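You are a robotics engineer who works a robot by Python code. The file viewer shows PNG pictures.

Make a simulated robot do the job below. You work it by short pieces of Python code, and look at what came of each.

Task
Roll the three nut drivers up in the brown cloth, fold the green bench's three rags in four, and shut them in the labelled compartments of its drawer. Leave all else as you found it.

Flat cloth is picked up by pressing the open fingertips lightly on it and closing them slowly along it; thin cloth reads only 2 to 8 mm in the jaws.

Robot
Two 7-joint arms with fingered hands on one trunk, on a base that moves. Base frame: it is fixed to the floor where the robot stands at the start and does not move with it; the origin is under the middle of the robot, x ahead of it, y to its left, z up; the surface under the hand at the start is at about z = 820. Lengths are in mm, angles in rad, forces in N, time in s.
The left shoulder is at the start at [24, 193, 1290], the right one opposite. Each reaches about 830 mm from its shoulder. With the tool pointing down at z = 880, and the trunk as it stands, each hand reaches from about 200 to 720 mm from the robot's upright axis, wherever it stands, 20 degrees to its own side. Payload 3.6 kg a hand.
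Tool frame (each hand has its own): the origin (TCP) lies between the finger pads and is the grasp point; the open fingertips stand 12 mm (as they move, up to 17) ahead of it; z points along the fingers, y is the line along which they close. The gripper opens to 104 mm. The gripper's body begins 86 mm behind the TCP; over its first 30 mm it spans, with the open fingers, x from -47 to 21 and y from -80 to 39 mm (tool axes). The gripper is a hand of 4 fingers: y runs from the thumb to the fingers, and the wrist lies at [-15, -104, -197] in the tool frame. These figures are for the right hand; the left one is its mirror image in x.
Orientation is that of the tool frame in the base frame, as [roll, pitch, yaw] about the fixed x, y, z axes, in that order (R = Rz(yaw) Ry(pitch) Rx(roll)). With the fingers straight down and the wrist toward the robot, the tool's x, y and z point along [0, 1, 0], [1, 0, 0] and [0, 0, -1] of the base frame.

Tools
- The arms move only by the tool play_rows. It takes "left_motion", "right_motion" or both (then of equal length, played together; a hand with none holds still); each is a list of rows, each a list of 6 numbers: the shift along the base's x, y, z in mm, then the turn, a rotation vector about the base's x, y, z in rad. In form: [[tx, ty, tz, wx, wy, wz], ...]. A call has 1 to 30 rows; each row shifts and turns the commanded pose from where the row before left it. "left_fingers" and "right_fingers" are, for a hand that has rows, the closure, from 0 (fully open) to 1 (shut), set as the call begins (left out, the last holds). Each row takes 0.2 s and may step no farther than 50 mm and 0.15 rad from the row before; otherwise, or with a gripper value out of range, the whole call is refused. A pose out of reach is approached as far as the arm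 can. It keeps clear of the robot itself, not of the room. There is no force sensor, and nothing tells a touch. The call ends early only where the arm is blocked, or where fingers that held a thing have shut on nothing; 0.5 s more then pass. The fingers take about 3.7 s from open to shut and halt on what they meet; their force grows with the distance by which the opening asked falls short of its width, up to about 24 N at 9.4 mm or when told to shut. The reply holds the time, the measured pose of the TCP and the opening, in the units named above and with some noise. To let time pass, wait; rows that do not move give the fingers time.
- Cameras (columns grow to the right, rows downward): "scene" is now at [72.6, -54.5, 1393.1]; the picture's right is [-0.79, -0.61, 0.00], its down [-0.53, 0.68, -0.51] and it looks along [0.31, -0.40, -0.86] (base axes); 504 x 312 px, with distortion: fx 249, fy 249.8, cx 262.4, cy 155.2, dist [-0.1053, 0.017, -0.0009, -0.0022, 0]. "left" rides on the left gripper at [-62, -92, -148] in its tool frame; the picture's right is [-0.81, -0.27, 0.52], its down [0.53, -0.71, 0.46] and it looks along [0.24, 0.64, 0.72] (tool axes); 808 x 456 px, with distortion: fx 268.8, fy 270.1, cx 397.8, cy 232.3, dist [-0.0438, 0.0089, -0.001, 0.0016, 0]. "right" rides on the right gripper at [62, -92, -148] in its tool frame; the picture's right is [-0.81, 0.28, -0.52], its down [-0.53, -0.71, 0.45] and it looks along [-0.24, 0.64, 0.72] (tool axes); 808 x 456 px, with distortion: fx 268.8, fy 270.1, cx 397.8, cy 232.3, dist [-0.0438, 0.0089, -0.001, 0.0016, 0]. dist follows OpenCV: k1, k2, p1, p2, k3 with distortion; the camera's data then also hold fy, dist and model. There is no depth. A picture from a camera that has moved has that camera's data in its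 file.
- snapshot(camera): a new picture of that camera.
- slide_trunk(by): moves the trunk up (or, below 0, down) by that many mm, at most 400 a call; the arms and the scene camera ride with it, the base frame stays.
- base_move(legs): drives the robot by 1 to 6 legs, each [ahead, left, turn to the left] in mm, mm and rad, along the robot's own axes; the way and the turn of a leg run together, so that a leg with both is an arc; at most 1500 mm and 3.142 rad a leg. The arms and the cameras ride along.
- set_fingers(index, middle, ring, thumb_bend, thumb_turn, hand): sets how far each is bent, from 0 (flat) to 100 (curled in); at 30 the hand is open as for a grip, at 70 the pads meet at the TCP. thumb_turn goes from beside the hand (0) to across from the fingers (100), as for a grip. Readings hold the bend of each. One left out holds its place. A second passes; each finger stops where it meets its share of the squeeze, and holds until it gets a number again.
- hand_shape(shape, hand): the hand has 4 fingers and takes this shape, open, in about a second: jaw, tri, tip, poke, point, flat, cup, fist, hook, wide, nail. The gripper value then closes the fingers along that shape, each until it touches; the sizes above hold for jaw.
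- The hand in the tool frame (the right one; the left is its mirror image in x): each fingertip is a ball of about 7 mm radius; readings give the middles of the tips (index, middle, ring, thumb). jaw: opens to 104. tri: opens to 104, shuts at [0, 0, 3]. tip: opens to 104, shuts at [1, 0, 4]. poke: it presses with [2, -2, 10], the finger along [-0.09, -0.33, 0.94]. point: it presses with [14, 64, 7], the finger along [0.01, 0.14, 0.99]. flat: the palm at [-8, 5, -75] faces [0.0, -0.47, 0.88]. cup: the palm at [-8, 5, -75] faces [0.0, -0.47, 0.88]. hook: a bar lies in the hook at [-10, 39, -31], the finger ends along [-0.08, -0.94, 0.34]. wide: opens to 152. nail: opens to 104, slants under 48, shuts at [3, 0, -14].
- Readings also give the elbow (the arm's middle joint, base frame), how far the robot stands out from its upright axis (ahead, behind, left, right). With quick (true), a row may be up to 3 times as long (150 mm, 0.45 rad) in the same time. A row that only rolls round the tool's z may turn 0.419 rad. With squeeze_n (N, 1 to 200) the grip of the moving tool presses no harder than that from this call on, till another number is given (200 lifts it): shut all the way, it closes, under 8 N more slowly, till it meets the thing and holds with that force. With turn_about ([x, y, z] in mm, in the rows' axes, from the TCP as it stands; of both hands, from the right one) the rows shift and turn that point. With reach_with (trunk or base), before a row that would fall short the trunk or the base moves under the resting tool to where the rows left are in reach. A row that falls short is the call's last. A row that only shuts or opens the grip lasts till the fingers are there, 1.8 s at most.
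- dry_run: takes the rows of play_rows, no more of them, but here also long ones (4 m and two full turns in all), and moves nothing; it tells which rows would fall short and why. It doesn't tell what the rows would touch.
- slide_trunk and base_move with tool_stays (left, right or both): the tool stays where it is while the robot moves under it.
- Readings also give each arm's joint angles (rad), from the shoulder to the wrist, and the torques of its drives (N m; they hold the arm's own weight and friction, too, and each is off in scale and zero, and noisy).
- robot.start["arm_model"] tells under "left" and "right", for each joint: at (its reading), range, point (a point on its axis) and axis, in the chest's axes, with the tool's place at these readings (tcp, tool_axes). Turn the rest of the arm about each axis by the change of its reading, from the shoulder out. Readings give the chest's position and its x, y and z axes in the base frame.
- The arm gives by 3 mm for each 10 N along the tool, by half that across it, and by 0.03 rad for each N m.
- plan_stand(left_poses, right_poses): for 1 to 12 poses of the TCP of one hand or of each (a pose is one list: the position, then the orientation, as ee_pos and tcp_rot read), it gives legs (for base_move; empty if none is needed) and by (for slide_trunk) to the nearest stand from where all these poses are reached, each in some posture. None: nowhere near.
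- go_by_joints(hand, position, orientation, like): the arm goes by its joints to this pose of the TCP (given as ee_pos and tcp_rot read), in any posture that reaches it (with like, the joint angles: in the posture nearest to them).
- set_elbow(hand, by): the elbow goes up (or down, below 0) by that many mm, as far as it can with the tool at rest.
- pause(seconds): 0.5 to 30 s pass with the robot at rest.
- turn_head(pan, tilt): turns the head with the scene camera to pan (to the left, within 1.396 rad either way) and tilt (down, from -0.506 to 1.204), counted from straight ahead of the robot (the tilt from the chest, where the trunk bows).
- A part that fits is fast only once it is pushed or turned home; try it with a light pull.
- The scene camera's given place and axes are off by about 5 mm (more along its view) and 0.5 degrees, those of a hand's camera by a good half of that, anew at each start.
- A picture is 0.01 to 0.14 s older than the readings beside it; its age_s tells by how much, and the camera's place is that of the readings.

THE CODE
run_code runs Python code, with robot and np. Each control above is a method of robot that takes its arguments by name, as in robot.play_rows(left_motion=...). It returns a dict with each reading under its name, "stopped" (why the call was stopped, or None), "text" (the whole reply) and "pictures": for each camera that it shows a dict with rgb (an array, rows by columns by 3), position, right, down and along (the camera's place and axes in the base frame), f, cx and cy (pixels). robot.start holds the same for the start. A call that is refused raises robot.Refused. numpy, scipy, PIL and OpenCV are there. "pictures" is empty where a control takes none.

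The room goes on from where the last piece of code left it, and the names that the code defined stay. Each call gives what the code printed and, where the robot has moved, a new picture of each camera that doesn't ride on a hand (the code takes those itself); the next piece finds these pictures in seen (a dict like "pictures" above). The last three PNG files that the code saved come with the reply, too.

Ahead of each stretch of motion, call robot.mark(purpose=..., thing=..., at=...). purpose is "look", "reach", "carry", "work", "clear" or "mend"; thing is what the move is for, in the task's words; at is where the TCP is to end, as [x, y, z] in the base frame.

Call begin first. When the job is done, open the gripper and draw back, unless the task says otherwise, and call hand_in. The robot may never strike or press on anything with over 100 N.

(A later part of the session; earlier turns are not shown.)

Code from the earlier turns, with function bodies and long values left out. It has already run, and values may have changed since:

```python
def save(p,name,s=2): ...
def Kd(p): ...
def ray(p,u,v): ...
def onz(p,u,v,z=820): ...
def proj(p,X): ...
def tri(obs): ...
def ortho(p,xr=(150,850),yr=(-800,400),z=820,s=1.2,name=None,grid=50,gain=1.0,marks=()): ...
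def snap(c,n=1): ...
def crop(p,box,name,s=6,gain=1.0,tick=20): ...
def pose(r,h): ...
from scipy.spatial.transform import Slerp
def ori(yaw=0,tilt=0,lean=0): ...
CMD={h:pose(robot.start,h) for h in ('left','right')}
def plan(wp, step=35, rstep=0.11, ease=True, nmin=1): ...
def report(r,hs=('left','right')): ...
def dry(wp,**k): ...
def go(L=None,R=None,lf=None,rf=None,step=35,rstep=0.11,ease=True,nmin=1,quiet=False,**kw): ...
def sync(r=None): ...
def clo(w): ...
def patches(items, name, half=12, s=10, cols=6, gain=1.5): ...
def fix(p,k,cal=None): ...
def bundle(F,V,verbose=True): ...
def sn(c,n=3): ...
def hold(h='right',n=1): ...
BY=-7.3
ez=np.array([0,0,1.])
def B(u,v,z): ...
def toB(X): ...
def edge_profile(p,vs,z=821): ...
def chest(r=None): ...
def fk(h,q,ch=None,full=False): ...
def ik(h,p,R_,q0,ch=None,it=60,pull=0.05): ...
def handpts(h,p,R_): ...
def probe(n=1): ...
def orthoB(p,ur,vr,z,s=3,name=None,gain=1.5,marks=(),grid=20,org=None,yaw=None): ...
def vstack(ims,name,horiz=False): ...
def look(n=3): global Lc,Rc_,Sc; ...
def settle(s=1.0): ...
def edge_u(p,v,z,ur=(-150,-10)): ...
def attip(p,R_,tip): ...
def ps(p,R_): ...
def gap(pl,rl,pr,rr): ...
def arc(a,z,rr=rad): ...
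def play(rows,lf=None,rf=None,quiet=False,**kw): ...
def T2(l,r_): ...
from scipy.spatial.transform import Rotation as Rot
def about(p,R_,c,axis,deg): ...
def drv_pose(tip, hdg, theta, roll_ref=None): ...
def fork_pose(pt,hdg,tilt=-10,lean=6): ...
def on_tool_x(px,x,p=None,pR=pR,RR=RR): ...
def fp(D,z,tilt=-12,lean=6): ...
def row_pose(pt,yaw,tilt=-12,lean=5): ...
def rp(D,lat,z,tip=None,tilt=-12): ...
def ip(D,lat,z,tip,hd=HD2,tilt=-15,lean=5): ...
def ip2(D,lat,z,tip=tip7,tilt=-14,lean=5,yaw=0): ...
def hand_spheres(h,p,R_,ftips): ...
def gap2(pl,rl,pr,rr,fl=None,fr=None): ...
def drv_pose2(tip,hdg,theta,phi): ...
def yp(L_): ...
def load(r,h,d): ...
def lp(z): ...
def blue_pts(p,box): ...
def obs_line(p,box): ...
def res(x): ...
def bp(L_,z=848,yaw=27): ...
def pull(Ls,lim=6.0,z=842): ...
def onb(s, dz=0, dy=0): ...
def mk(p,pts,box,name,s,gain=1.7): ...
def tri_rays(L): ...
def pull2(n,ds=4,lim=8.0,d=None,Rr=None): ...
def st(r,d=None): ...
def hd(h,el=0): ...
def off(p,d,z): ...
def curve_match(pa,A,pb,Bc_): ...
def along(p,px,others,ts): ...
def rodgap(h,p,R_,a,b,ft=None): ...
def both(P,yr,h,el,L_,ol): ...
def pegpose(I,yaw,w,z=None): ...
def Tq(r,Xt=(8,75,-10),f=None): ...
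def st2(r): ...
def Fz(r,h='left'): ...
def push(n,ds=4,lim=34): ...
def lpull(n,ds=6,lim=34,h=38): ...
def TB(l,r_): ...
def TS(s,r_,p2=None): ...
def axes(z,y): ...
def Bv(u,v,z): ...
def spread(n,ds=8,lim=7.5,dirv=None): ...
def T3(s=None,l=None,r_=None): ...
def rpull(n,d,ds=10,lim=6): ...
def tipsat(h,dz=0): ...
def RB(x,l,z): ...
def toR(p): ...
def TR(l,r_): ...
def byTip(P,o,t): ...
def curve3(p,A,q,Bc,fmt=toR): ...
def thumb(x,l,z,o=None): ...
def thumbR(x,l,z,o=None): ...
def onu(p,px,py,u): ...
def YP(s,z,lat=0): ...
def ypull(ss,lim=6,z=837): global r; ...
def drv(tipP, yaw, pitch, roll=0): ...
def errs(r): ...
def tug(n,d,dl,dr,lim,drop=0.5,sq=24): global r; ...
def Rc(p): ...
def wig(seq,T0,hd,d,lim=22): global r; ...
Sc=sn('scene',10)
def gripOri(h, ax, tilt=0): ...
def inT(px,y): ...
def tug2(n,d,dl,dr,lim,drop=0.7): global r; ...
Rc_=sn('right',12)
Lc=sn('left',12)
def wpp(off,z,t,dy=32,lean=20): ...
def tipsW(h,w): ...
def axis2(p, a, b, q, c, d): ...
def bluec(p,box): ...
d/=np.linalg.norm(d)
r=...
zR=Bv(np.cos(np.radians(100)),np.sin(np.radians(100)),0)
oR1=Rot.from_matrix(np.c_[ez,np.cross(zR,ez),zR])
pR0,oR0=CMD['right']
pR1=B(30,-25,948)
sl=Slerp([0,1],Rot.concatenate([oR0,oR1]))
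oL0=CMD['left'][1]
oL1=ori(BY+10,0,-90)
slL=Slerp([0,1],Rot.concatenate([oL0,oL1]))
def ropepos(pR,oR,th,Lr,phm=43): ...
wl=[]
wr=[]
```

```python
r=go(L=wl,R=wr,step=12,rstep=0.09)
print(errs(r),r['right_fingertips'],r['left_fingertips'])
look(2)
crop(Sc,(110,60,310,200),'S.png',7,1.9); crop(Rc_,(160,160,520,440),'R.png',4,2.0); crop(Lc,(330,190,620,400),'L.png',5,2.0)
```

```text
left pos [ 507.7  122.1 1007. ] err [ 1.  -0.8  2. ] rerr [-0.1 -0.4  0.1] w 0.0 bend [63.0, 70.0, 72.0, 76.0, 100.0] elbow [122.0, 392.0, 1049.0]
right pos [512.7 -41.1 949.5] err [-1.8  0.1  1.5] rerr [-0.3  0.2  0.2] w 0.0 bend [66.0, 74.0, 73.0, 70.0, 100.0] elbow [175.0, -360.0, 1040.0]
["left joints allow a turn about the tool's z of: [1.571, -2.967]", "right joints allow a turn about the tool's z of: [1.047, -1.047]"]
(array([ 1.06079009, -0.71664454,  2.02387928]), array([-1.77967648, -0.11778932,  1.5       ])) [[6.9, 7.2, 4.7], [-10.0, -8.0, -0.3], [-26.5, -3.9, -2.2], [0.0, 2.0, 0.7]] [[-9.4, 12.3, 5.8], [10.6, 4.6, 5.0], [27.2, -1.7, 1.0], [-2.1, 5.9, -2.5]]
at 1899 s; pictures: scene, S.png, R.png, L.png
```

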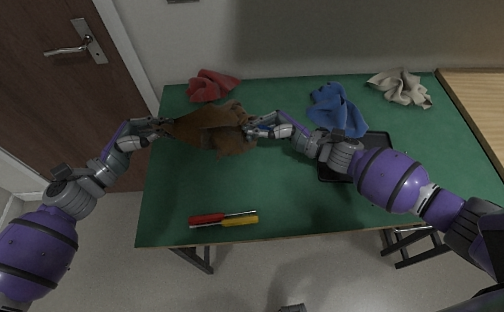

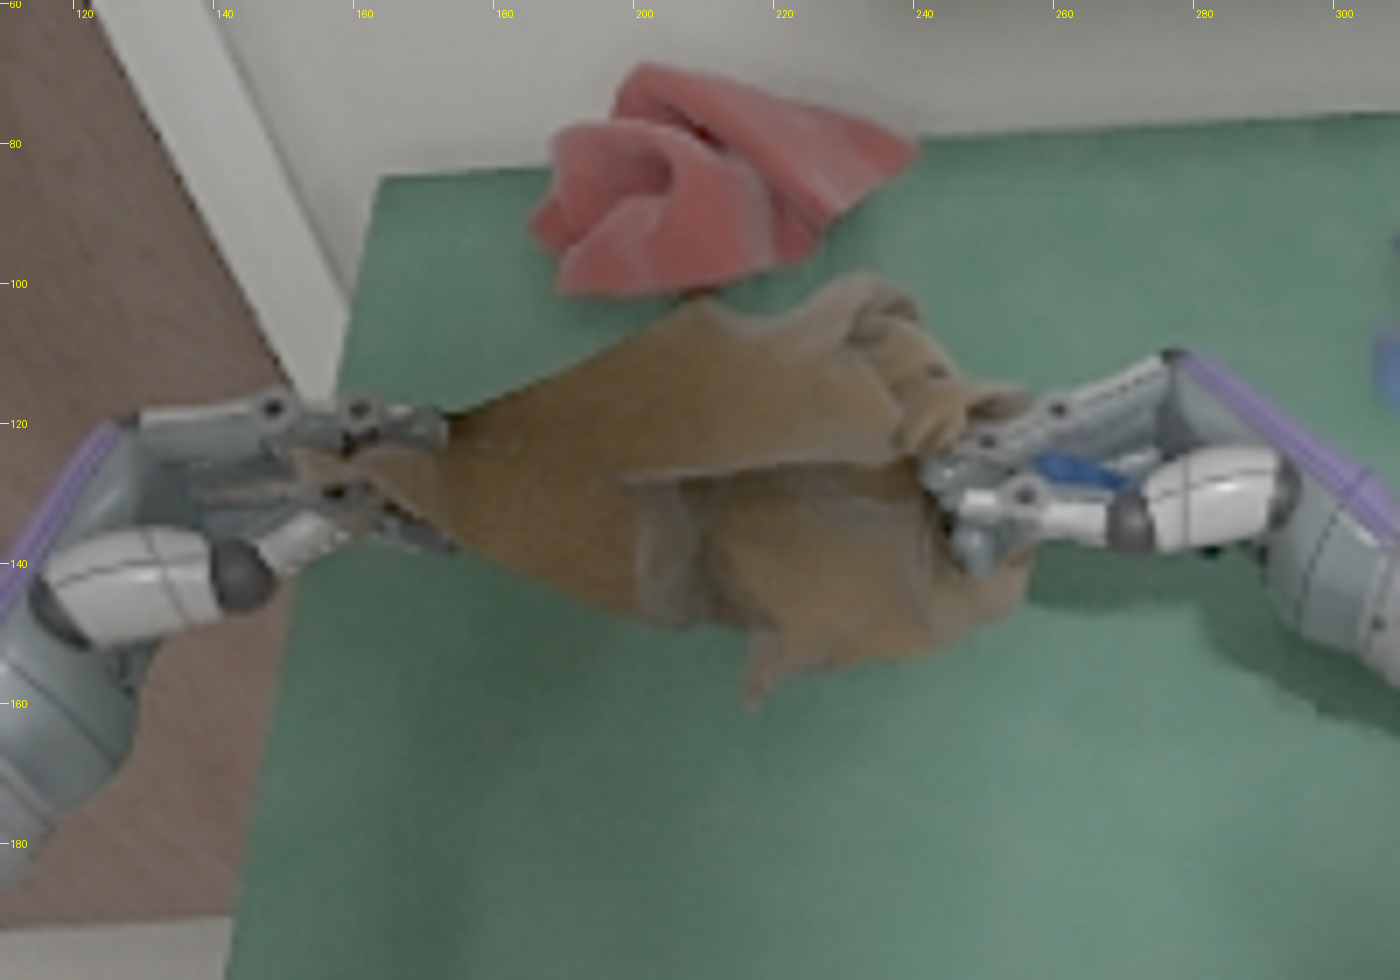

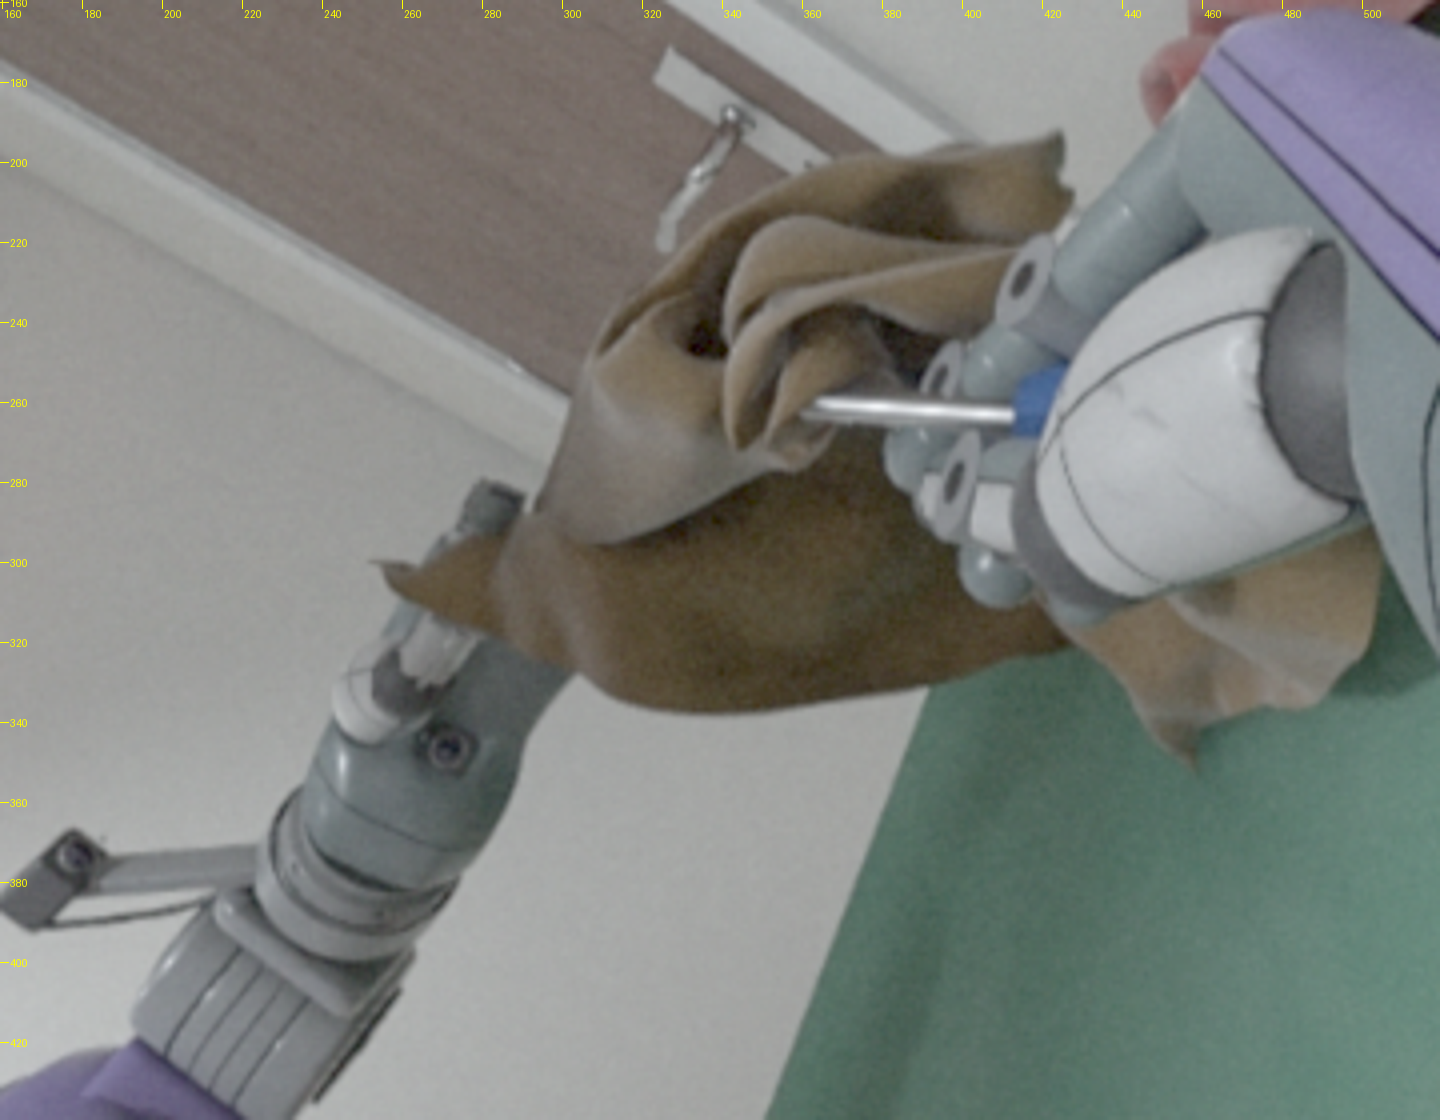

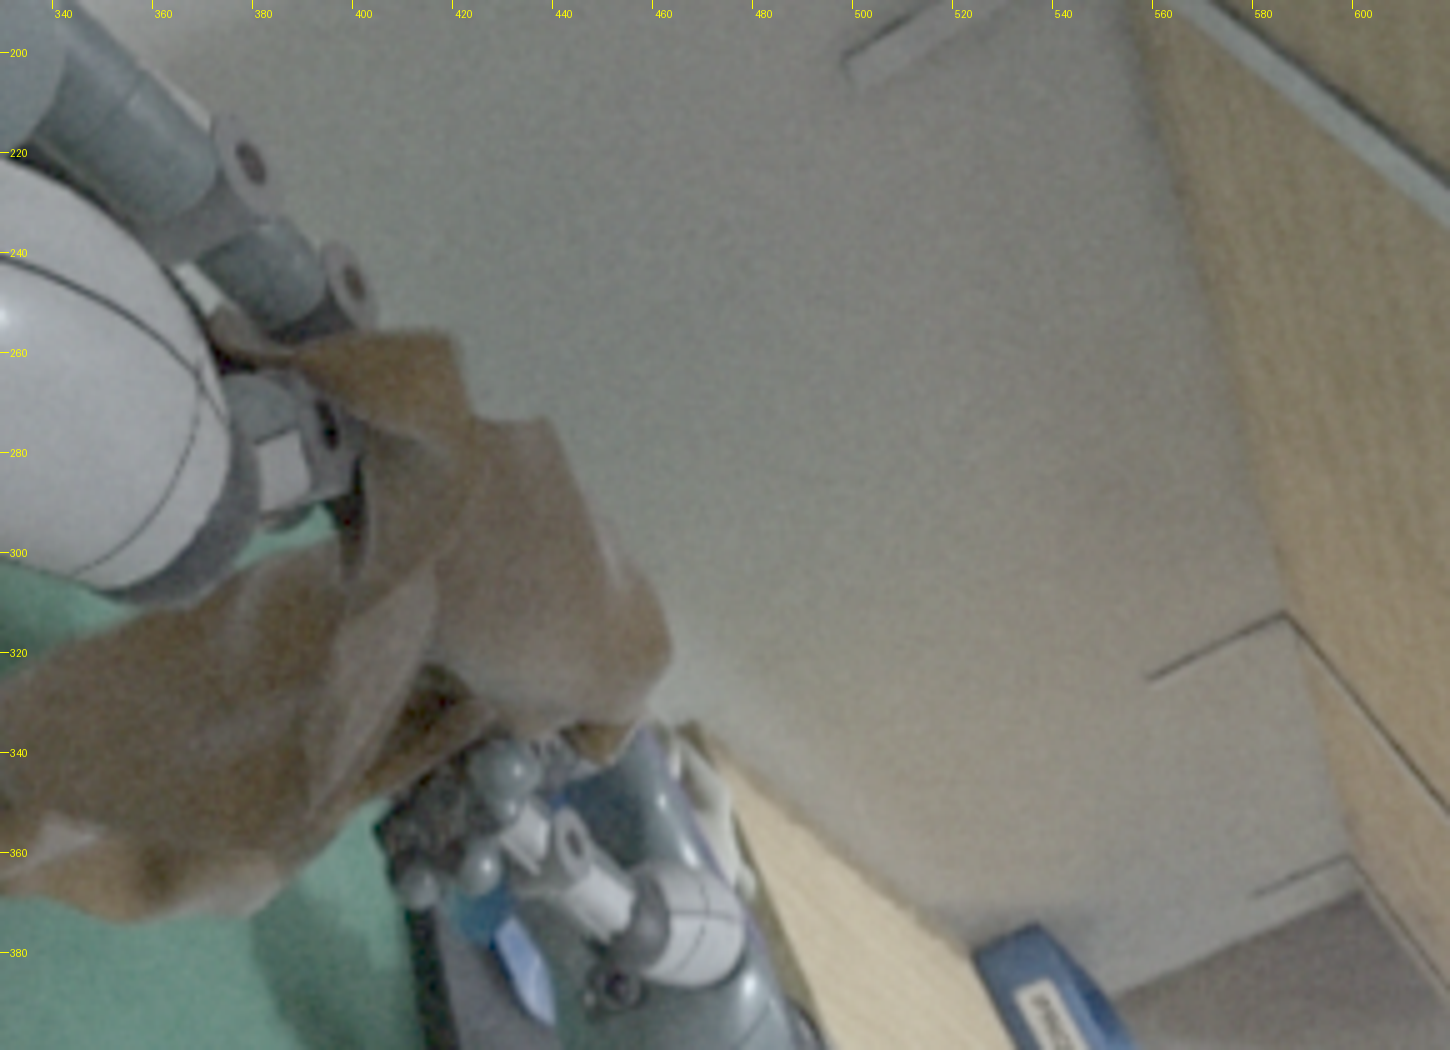

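```python
def tug3(n,d,dl,dr,lim,drop=0.7,ymax=14):
    global r
    top=0
    for i in range(n):
        r=go(L=[(CMD['left'][0]+d*dl,CMD['left'][1])],R=[(CMD['right'][0]-d*dr,CMD['right'][1])],step=8,quiet=True)
        eL,eR=errs(r); e=-(Bv(*(eL-eR))@d); ft=r['right_fingertips']; op=ft[0][1]-ft[3][1]
        print(i,'e',round(e,1),'open',round(op,1),r['right_bend'][:4],r['left_bend'][:4],r['stopped'])
        if r['stopped'] or e>lim or (top>4 and e<top*drop) or op>ymax: break
        top=max(top,e)
d=zR.copy()
tug3(12,d,2,3,11,ymax=12)
look(2)
crop(Sc,(110,60,330,200),'S.png',7,1.9); crop(Rc_,(260,170,480,340),'R.png',7,2.0); crop(Lc,(380,260,500,400),'L.png',7,2.0)
```

```text
0 e 3.1 open 5.2 [66.0, 74.0, 73.0, 70.0] [63.0, 70.0, 72.0, 76.0] None
1 e 4.8 open 5.2 [65.0, 74.0, 73.0, 70.0] [63.0, 70.0, 72.0, 76.0] None
2 e 7.1 open 5.2 [65.0, 74.0, 73.0, 70.0] [63.0, 70.0, 72.0, 76.0] None
3 e 9.4 open 5.2 [65.0, 74.0, 73.0, 70.0] [63.0, 70.0, 72.0, 76.0] None
4 e 11.3 open 5.2 [65.0, 74.0, 73.0, 70.0] [63.0, 70.0, 72.0, 76.0] None
at 1907 s; pictures: scene, S.png, R.png, L.png
```

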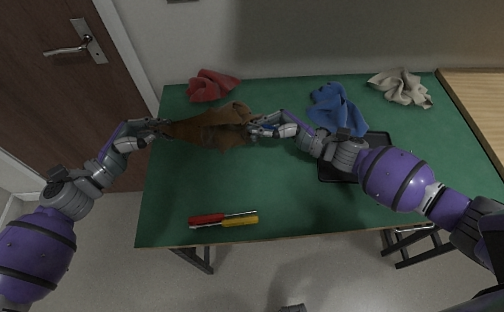

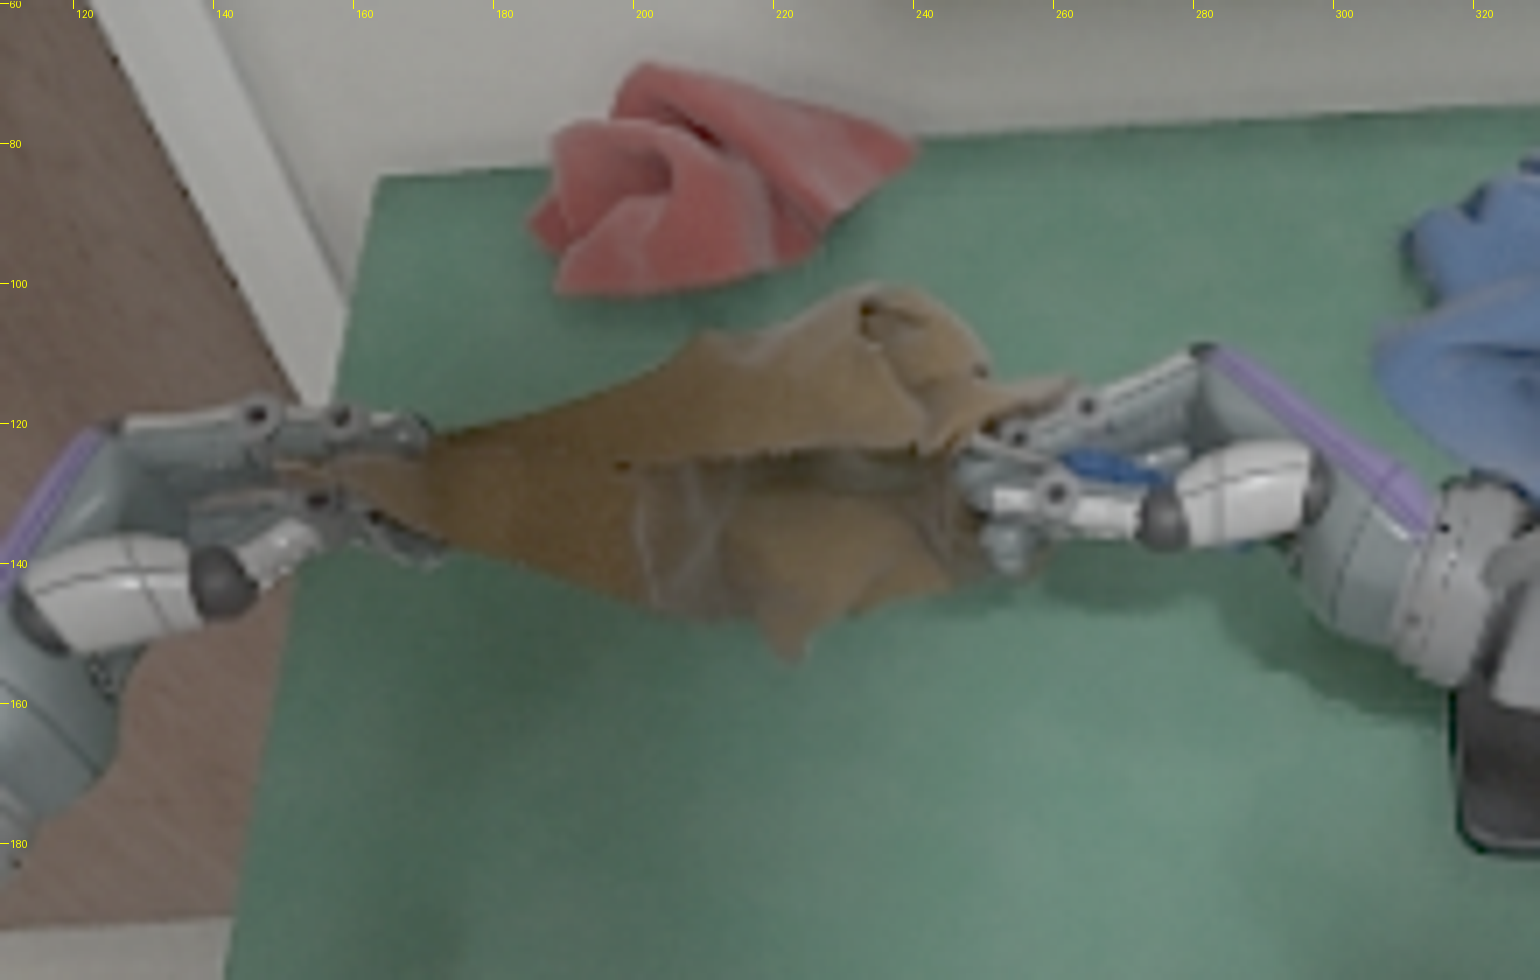

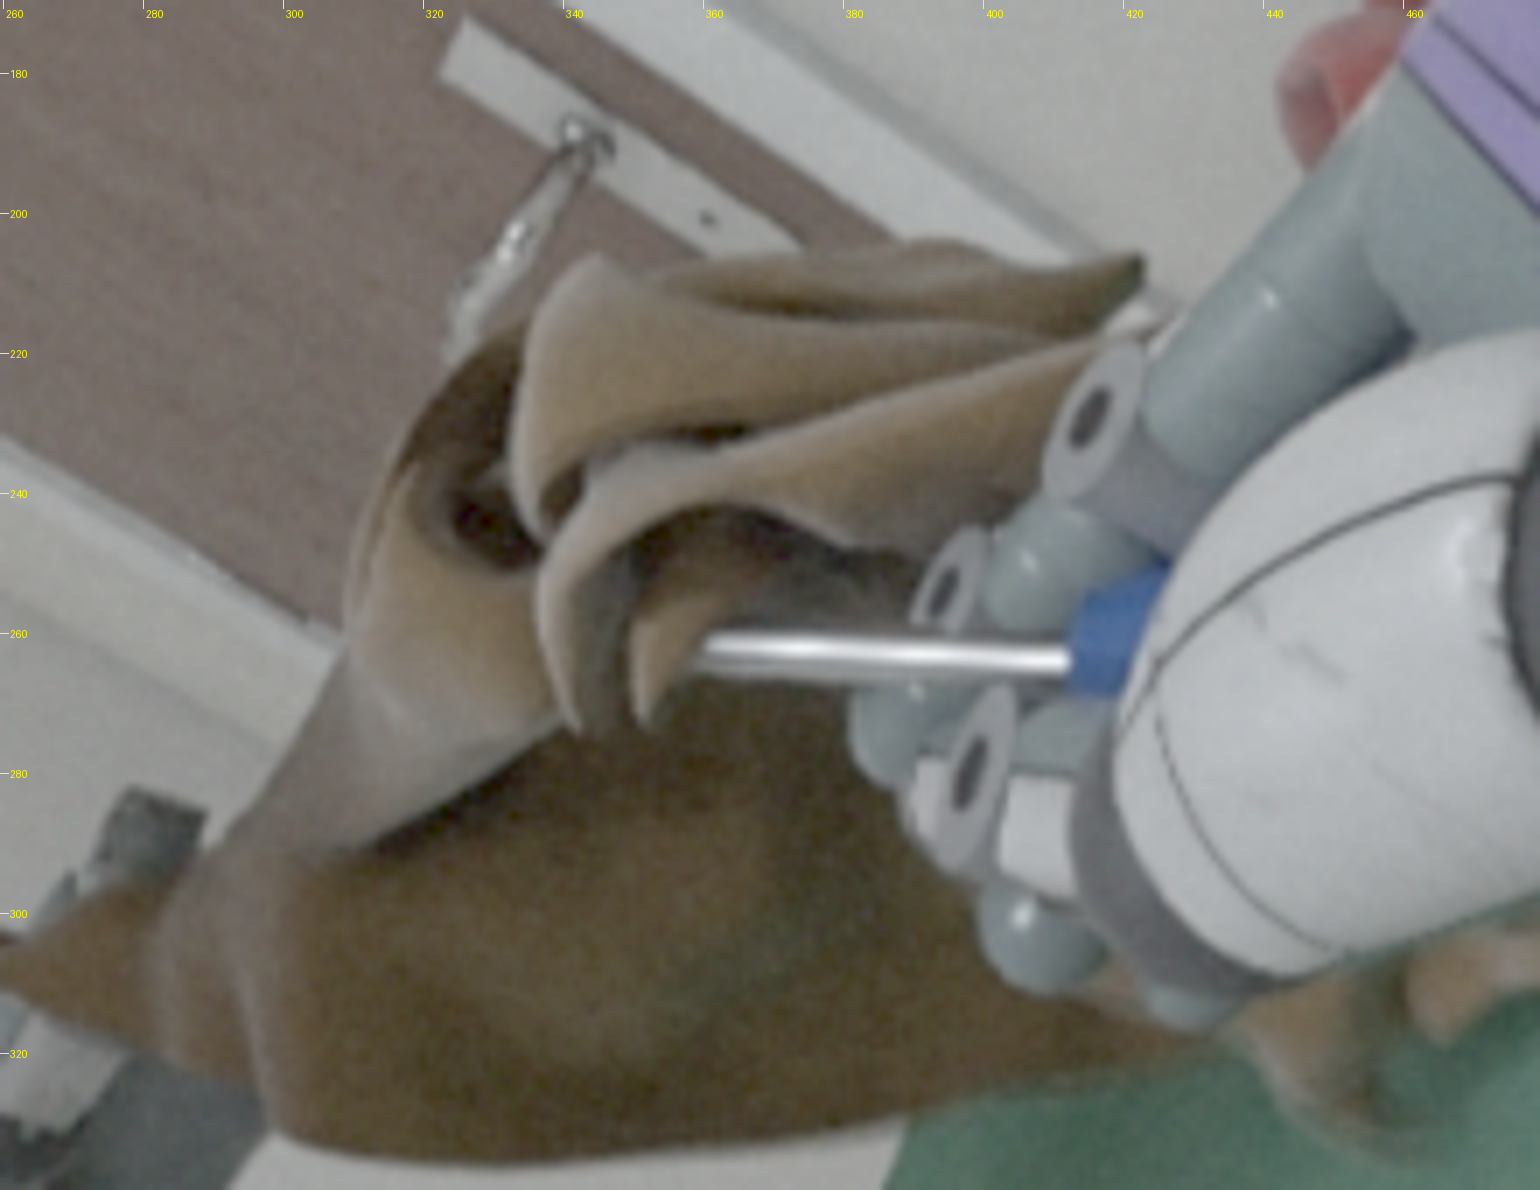

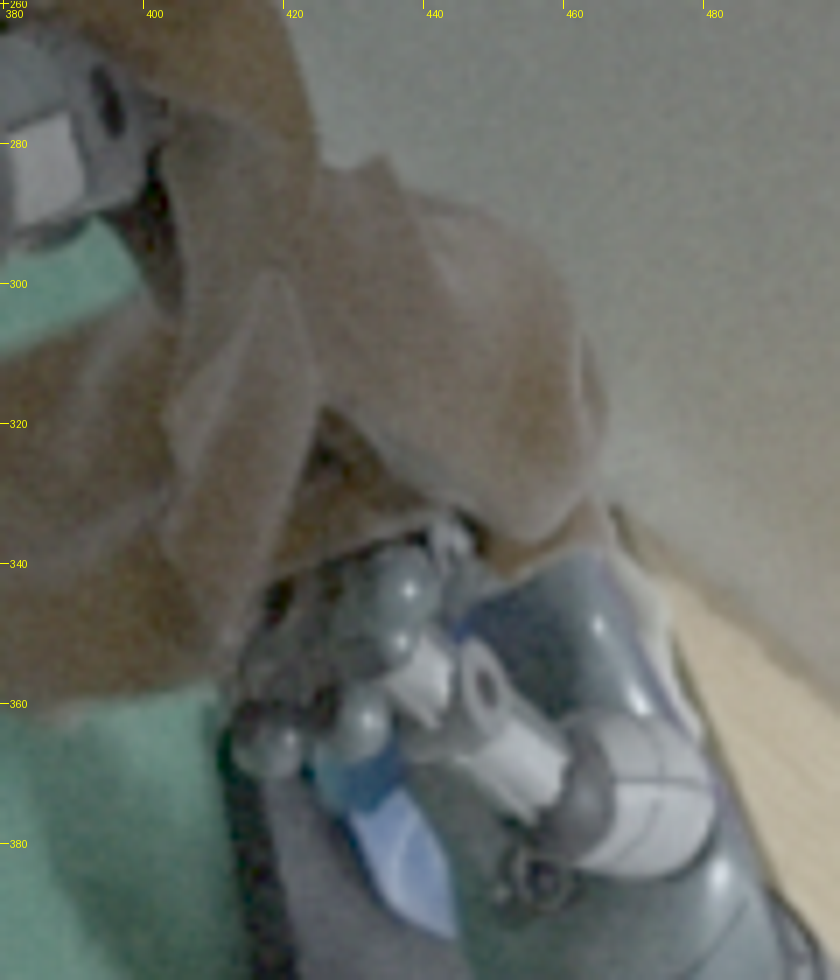

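```python
tug3(10,d,1.5,2.5,22,ymax=11,drop=0.8)
look(2)
crop(Sc,(110,60,330,200),'S.png',7,1.9); crop(Rc_,(260,170,480,340),'R.png',7,2.0); crop(Lc,(380,260,500,400),'L.png',7,2.0)
```

```text
0 e 12.7 open 5.2 [65.0, 74.0, 73.0, 70.0] [63.0, 70.0, 72.0, 76.0] None
1 e 14.2 open 5.2 [65.0, 74.0, 73.0, 70.0] [63.0, 70.0, 72.0, 76.0] None
2 e 15.9 open 5.2 [65.0, 74.0, 73.0, 70.0] [63.0, 70.0, 72.0, 76.0] None
3 e 17.0 open 5.2 [65.0, 74.0, 73.0, 71.0] [63.0, 70.0, 72.0, 76.0] None
4 e 18.9 open 5.2 [65.0, 74.0, 73.0, 71.0] [63.0, 70.0, 72.0, 75.0] None
5 e 20.1 open 5.1 [65.0, 74.0, 73.0, 71.0] [63.0, 69.0, 72.0, 75.0] None
6 e 20.2 open 6.7 [65.0, 74.0, 73.0, 71.0] [63.0, 69.0, 72.0, 75.0] None
7 e 12.2 open 6.3 [65.0, 74.0, 73.0, 71.0] [66.0, 71.0, 72.0, 74.0] None
at 1915 s; pictures: scene, S.png, R.png, L.png
```

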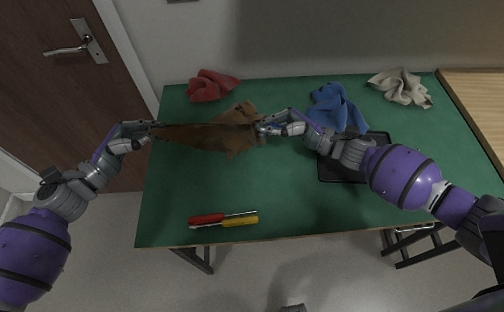

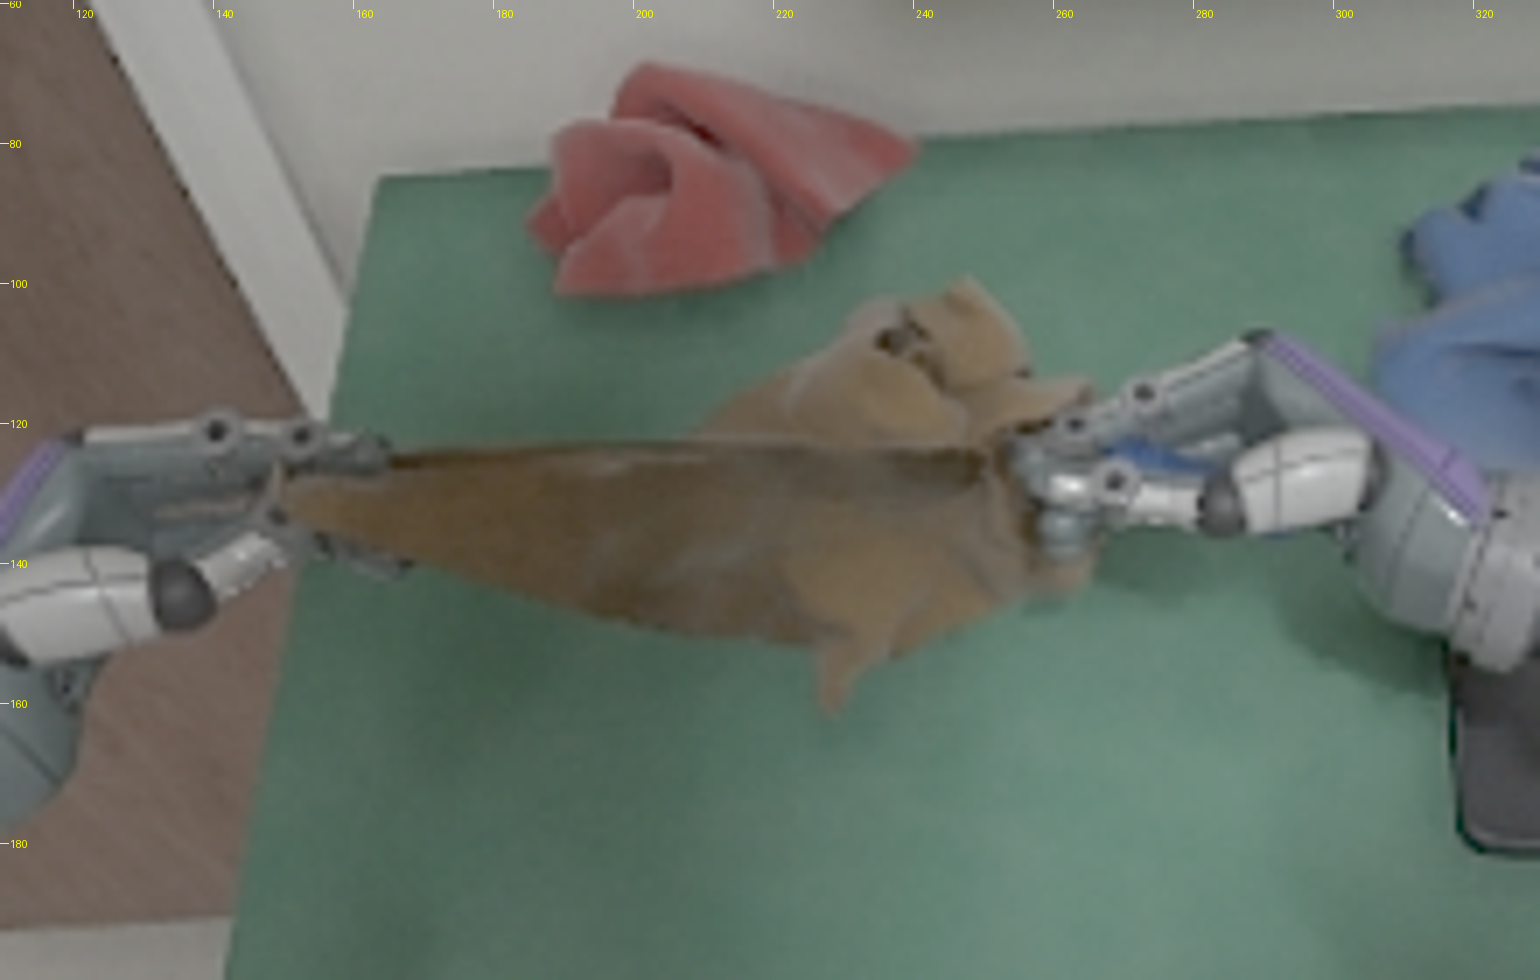

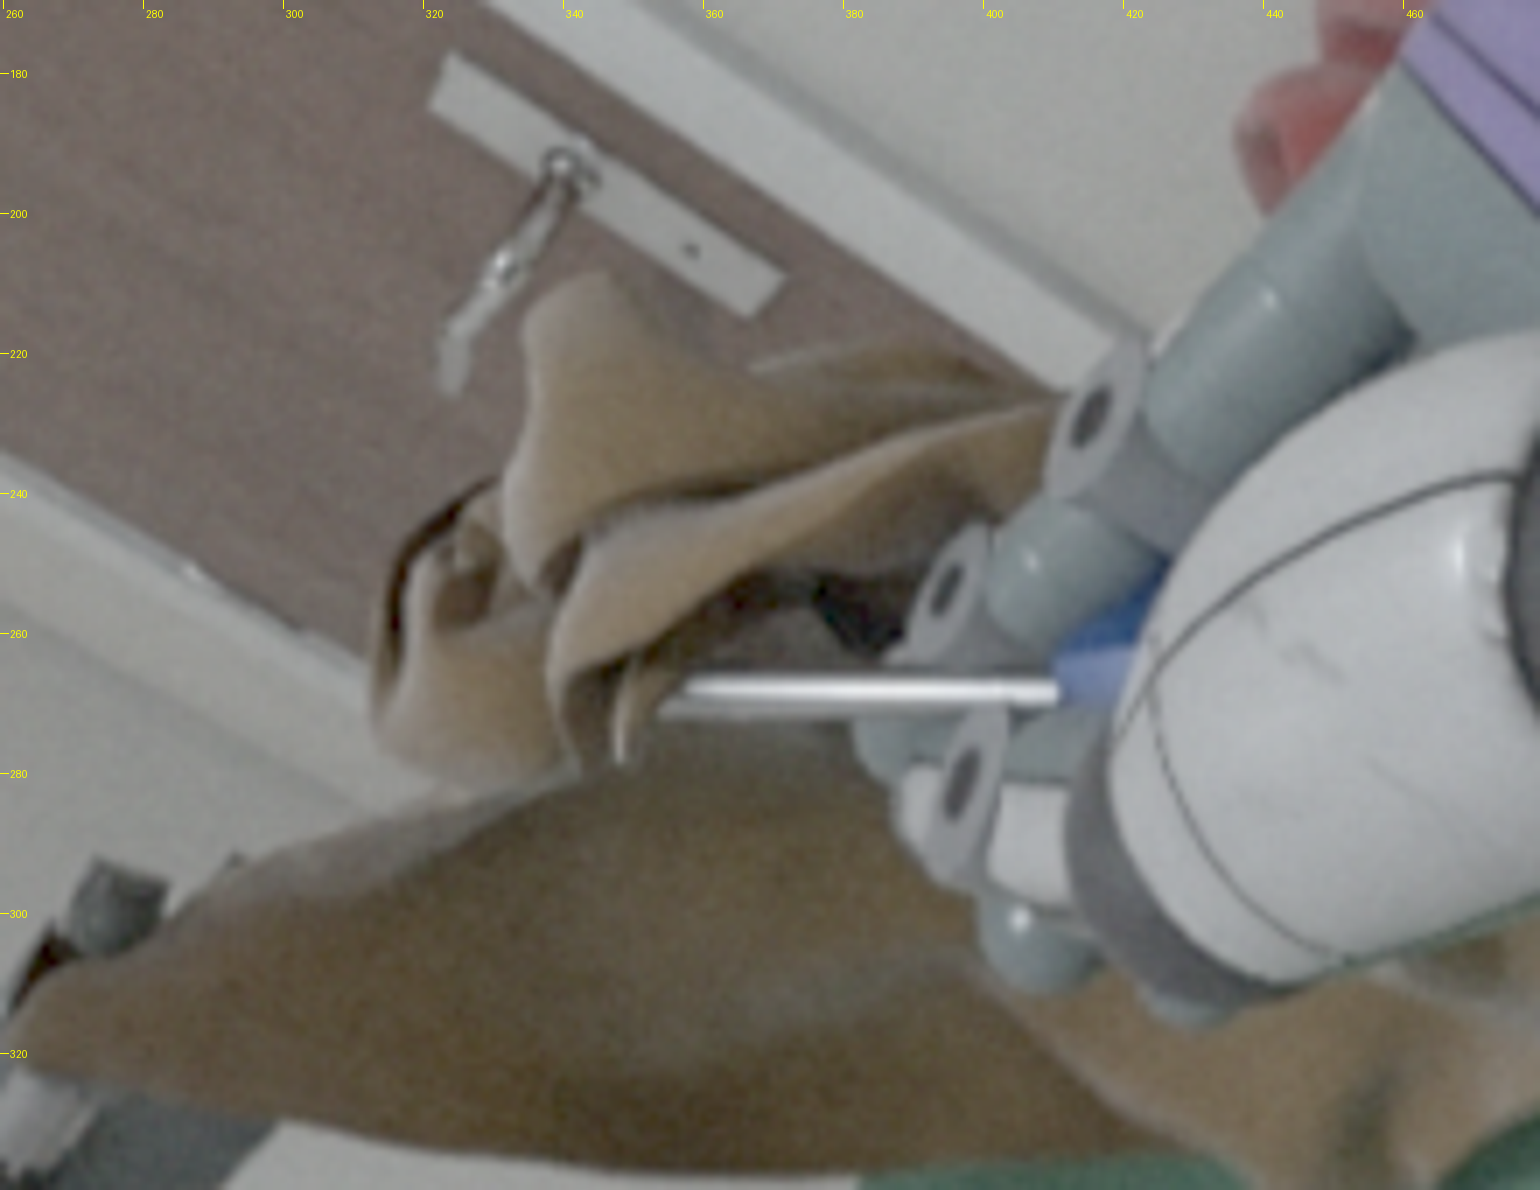

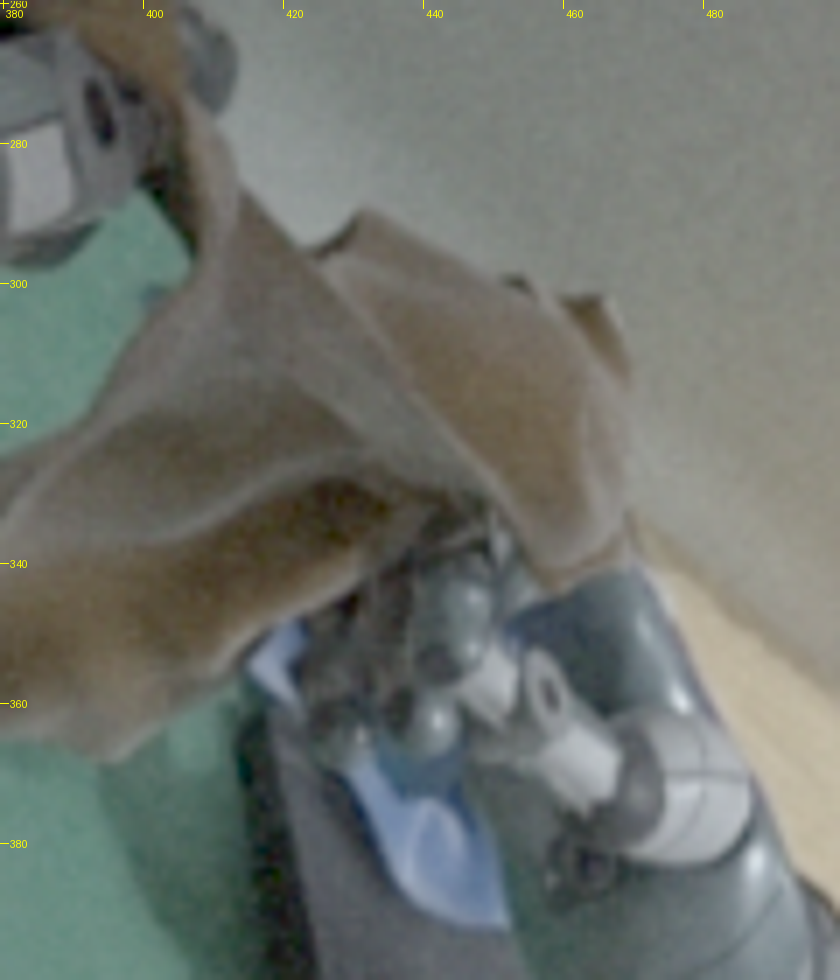

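```python
print(toB(CMD['left'][0]),toB(CMD['right'][0]),toB(pose(r,'left')[0]),toB(pose(r,'right')[0]))
pRm,oRm=pose(r,'right')
for s_,q in (((266.5,123.7),(411,268)),((255,122.5),(357,269)),((237,109),(326,247))):
    X,e=tri([(Sc,*s_),(Rc_,*q)]); print(toB(X).round(),np.round(e,1),oRm.inv().apply(X-pRm).round())
for t in range(0,80,10):
    X=pRm+oRm.apply(np.array([-3,0,-22])+t*np.array([np.cos(0.7),0,np.sin(0.7)])); print(t,proj(Rc_,X).round(),proj(Sc,X).round(1))
```

```text
[  -2.35714281  158.50647577 1004.97612072] [ 36.07768622 -59.46827136 948.        ] [  -2.68565101  152.39398702 1004.2       ] [ 32.40114439 -53.81919585 950.4       ]
[ 39. -71. 955.] [1.8 1.8] [  4.   4. -18.]
[ 28. -45. 979.] [0.8 0.8] [29. -3. 10.]
[  45.   -8. 1004.] [1. 1.] [54. 21. 42.]
0 [422. 273.] [268.6 127.4]
10 [407. 271.] [265.9 125.8]
20 [392. 269.] [263.1 124.2]
30 [378. 266.] [260.2 122.6]
40 [364. 264.] [257.3 120.9]
50 [351. 262.] [254.3 119.2]
60 [338. 260.] [251.2 117.5]
70 [325. 258.] [248.  115.7]
at 1915 s; pictures: none, as the robot has not moved
```

```python
robot.mark(purpose='mend',thing='blue nut driver caught in the brown cloth',at=B(36,-70,1010).tolist())
hh=zR.copy()
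def oRl(lam): 
    l=np.radians(lam); x=hh*np.cos(l)+ez*np.sin(l); z=hh*np.sin(l)-ez*np.cos(l); return Rot.from_matrix(np.c_[x,np.cross(z,x),z])
pR0=CMD['right'][0]; pR1=B(36,-70,1010)
wl=[];wr=[]
for f in (0.15,0.5,0.8,1):
    pR=pR0+(pR1-pR0)*f; oR=oRl(90-45*f); th=np.radians(84-42*f); ph=np.radians(min(48,84-42*f))
    s_=38+17*f
    pL=pR+oR.apply(np.array([4,2,-18])+s_*np.array([np.cos(ph),0,np.sin(ph)])+192*np.array([np.cos(th),0,np.sin(th)]))
    wr.append((pR,oR)); wl.append((pL,CMD['left'][1])); print(toB(pL).round(),toB(pR).round())
d_=dry({'left':wl,'right':wr})
if 'every row' in d_['text']:
    r=go(L=wl,R=wr,step=10,rstep=0.08); print(errs(r),r['right_fingertips'])
look(2)
crop(Sc,(110,40,330,200),'S.png',7,1.9); crop(Rc_,(260,170,480,340),'R.png',7,2.0); crop(Lc,(350,220,530,400),'L.png',6,2.0)
```

```text
[   2.  143. 1005.] [ 36. -61. 957.]
[  -0.  152. 1020.] [ 36. -65. 979.]
[  -2.  160. 1029.] [ 36. -68. 998.]
[  -3.  164. 1038.] [  36.  -70. 1010.]
dry 9 every row is in reach
left fingertips at the last pose, as now bent (base frame): [[515.0, 146.0, 1047.0], [509.0, 148.0, 1028.0], [505.0, 150.0, 1012.0], [511.0, 152.0, 1039.0]]
right fingertips at the last pose, as now bent (base frame): [[520.0, -79.0, 1012.0], [506.0, -96.0, 1005.0], [510.0, -109.0, 995.0], [514.0, -87.0, 1012.0]]
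left pos [ 504.6  143.6 1038.4] err [-1.  -6.4 -0.1] rerr [-0.4  0.1 -0.7] w 0.0 bend [66.0, 71.0, 72.0, 74.0, 100.0] elbow [117.0, 411.0, 1064.0]
right pos [ 512.3  -81.7 1012.5] err [-2.4  4.9  2.5] rerr [0.2 0.1 0.6] w 0.0 bend [65.0, 74.0, 73.0, 71.0, 100.0] elbow [275.0, -438.0, 1294.0]
["left joints allow a turn about the tool's z of: [1.745, -2.967]", "right joints allow a turn about the tool's z of: [2.967, -6.283]"]
(array([-0.13918031, -6.45645882, -0.08333038]), array([-3.01761115,  4.56047047,  2.5       ])) [[6.8, 6.5, 4.7], [-11.9, -7.2, 0.2], [-26.5, -3.9, -2.2], [1.0, 1.5, 1.4]]
at 1919 s; pictures: scene, S.png, R.png, L.png
```

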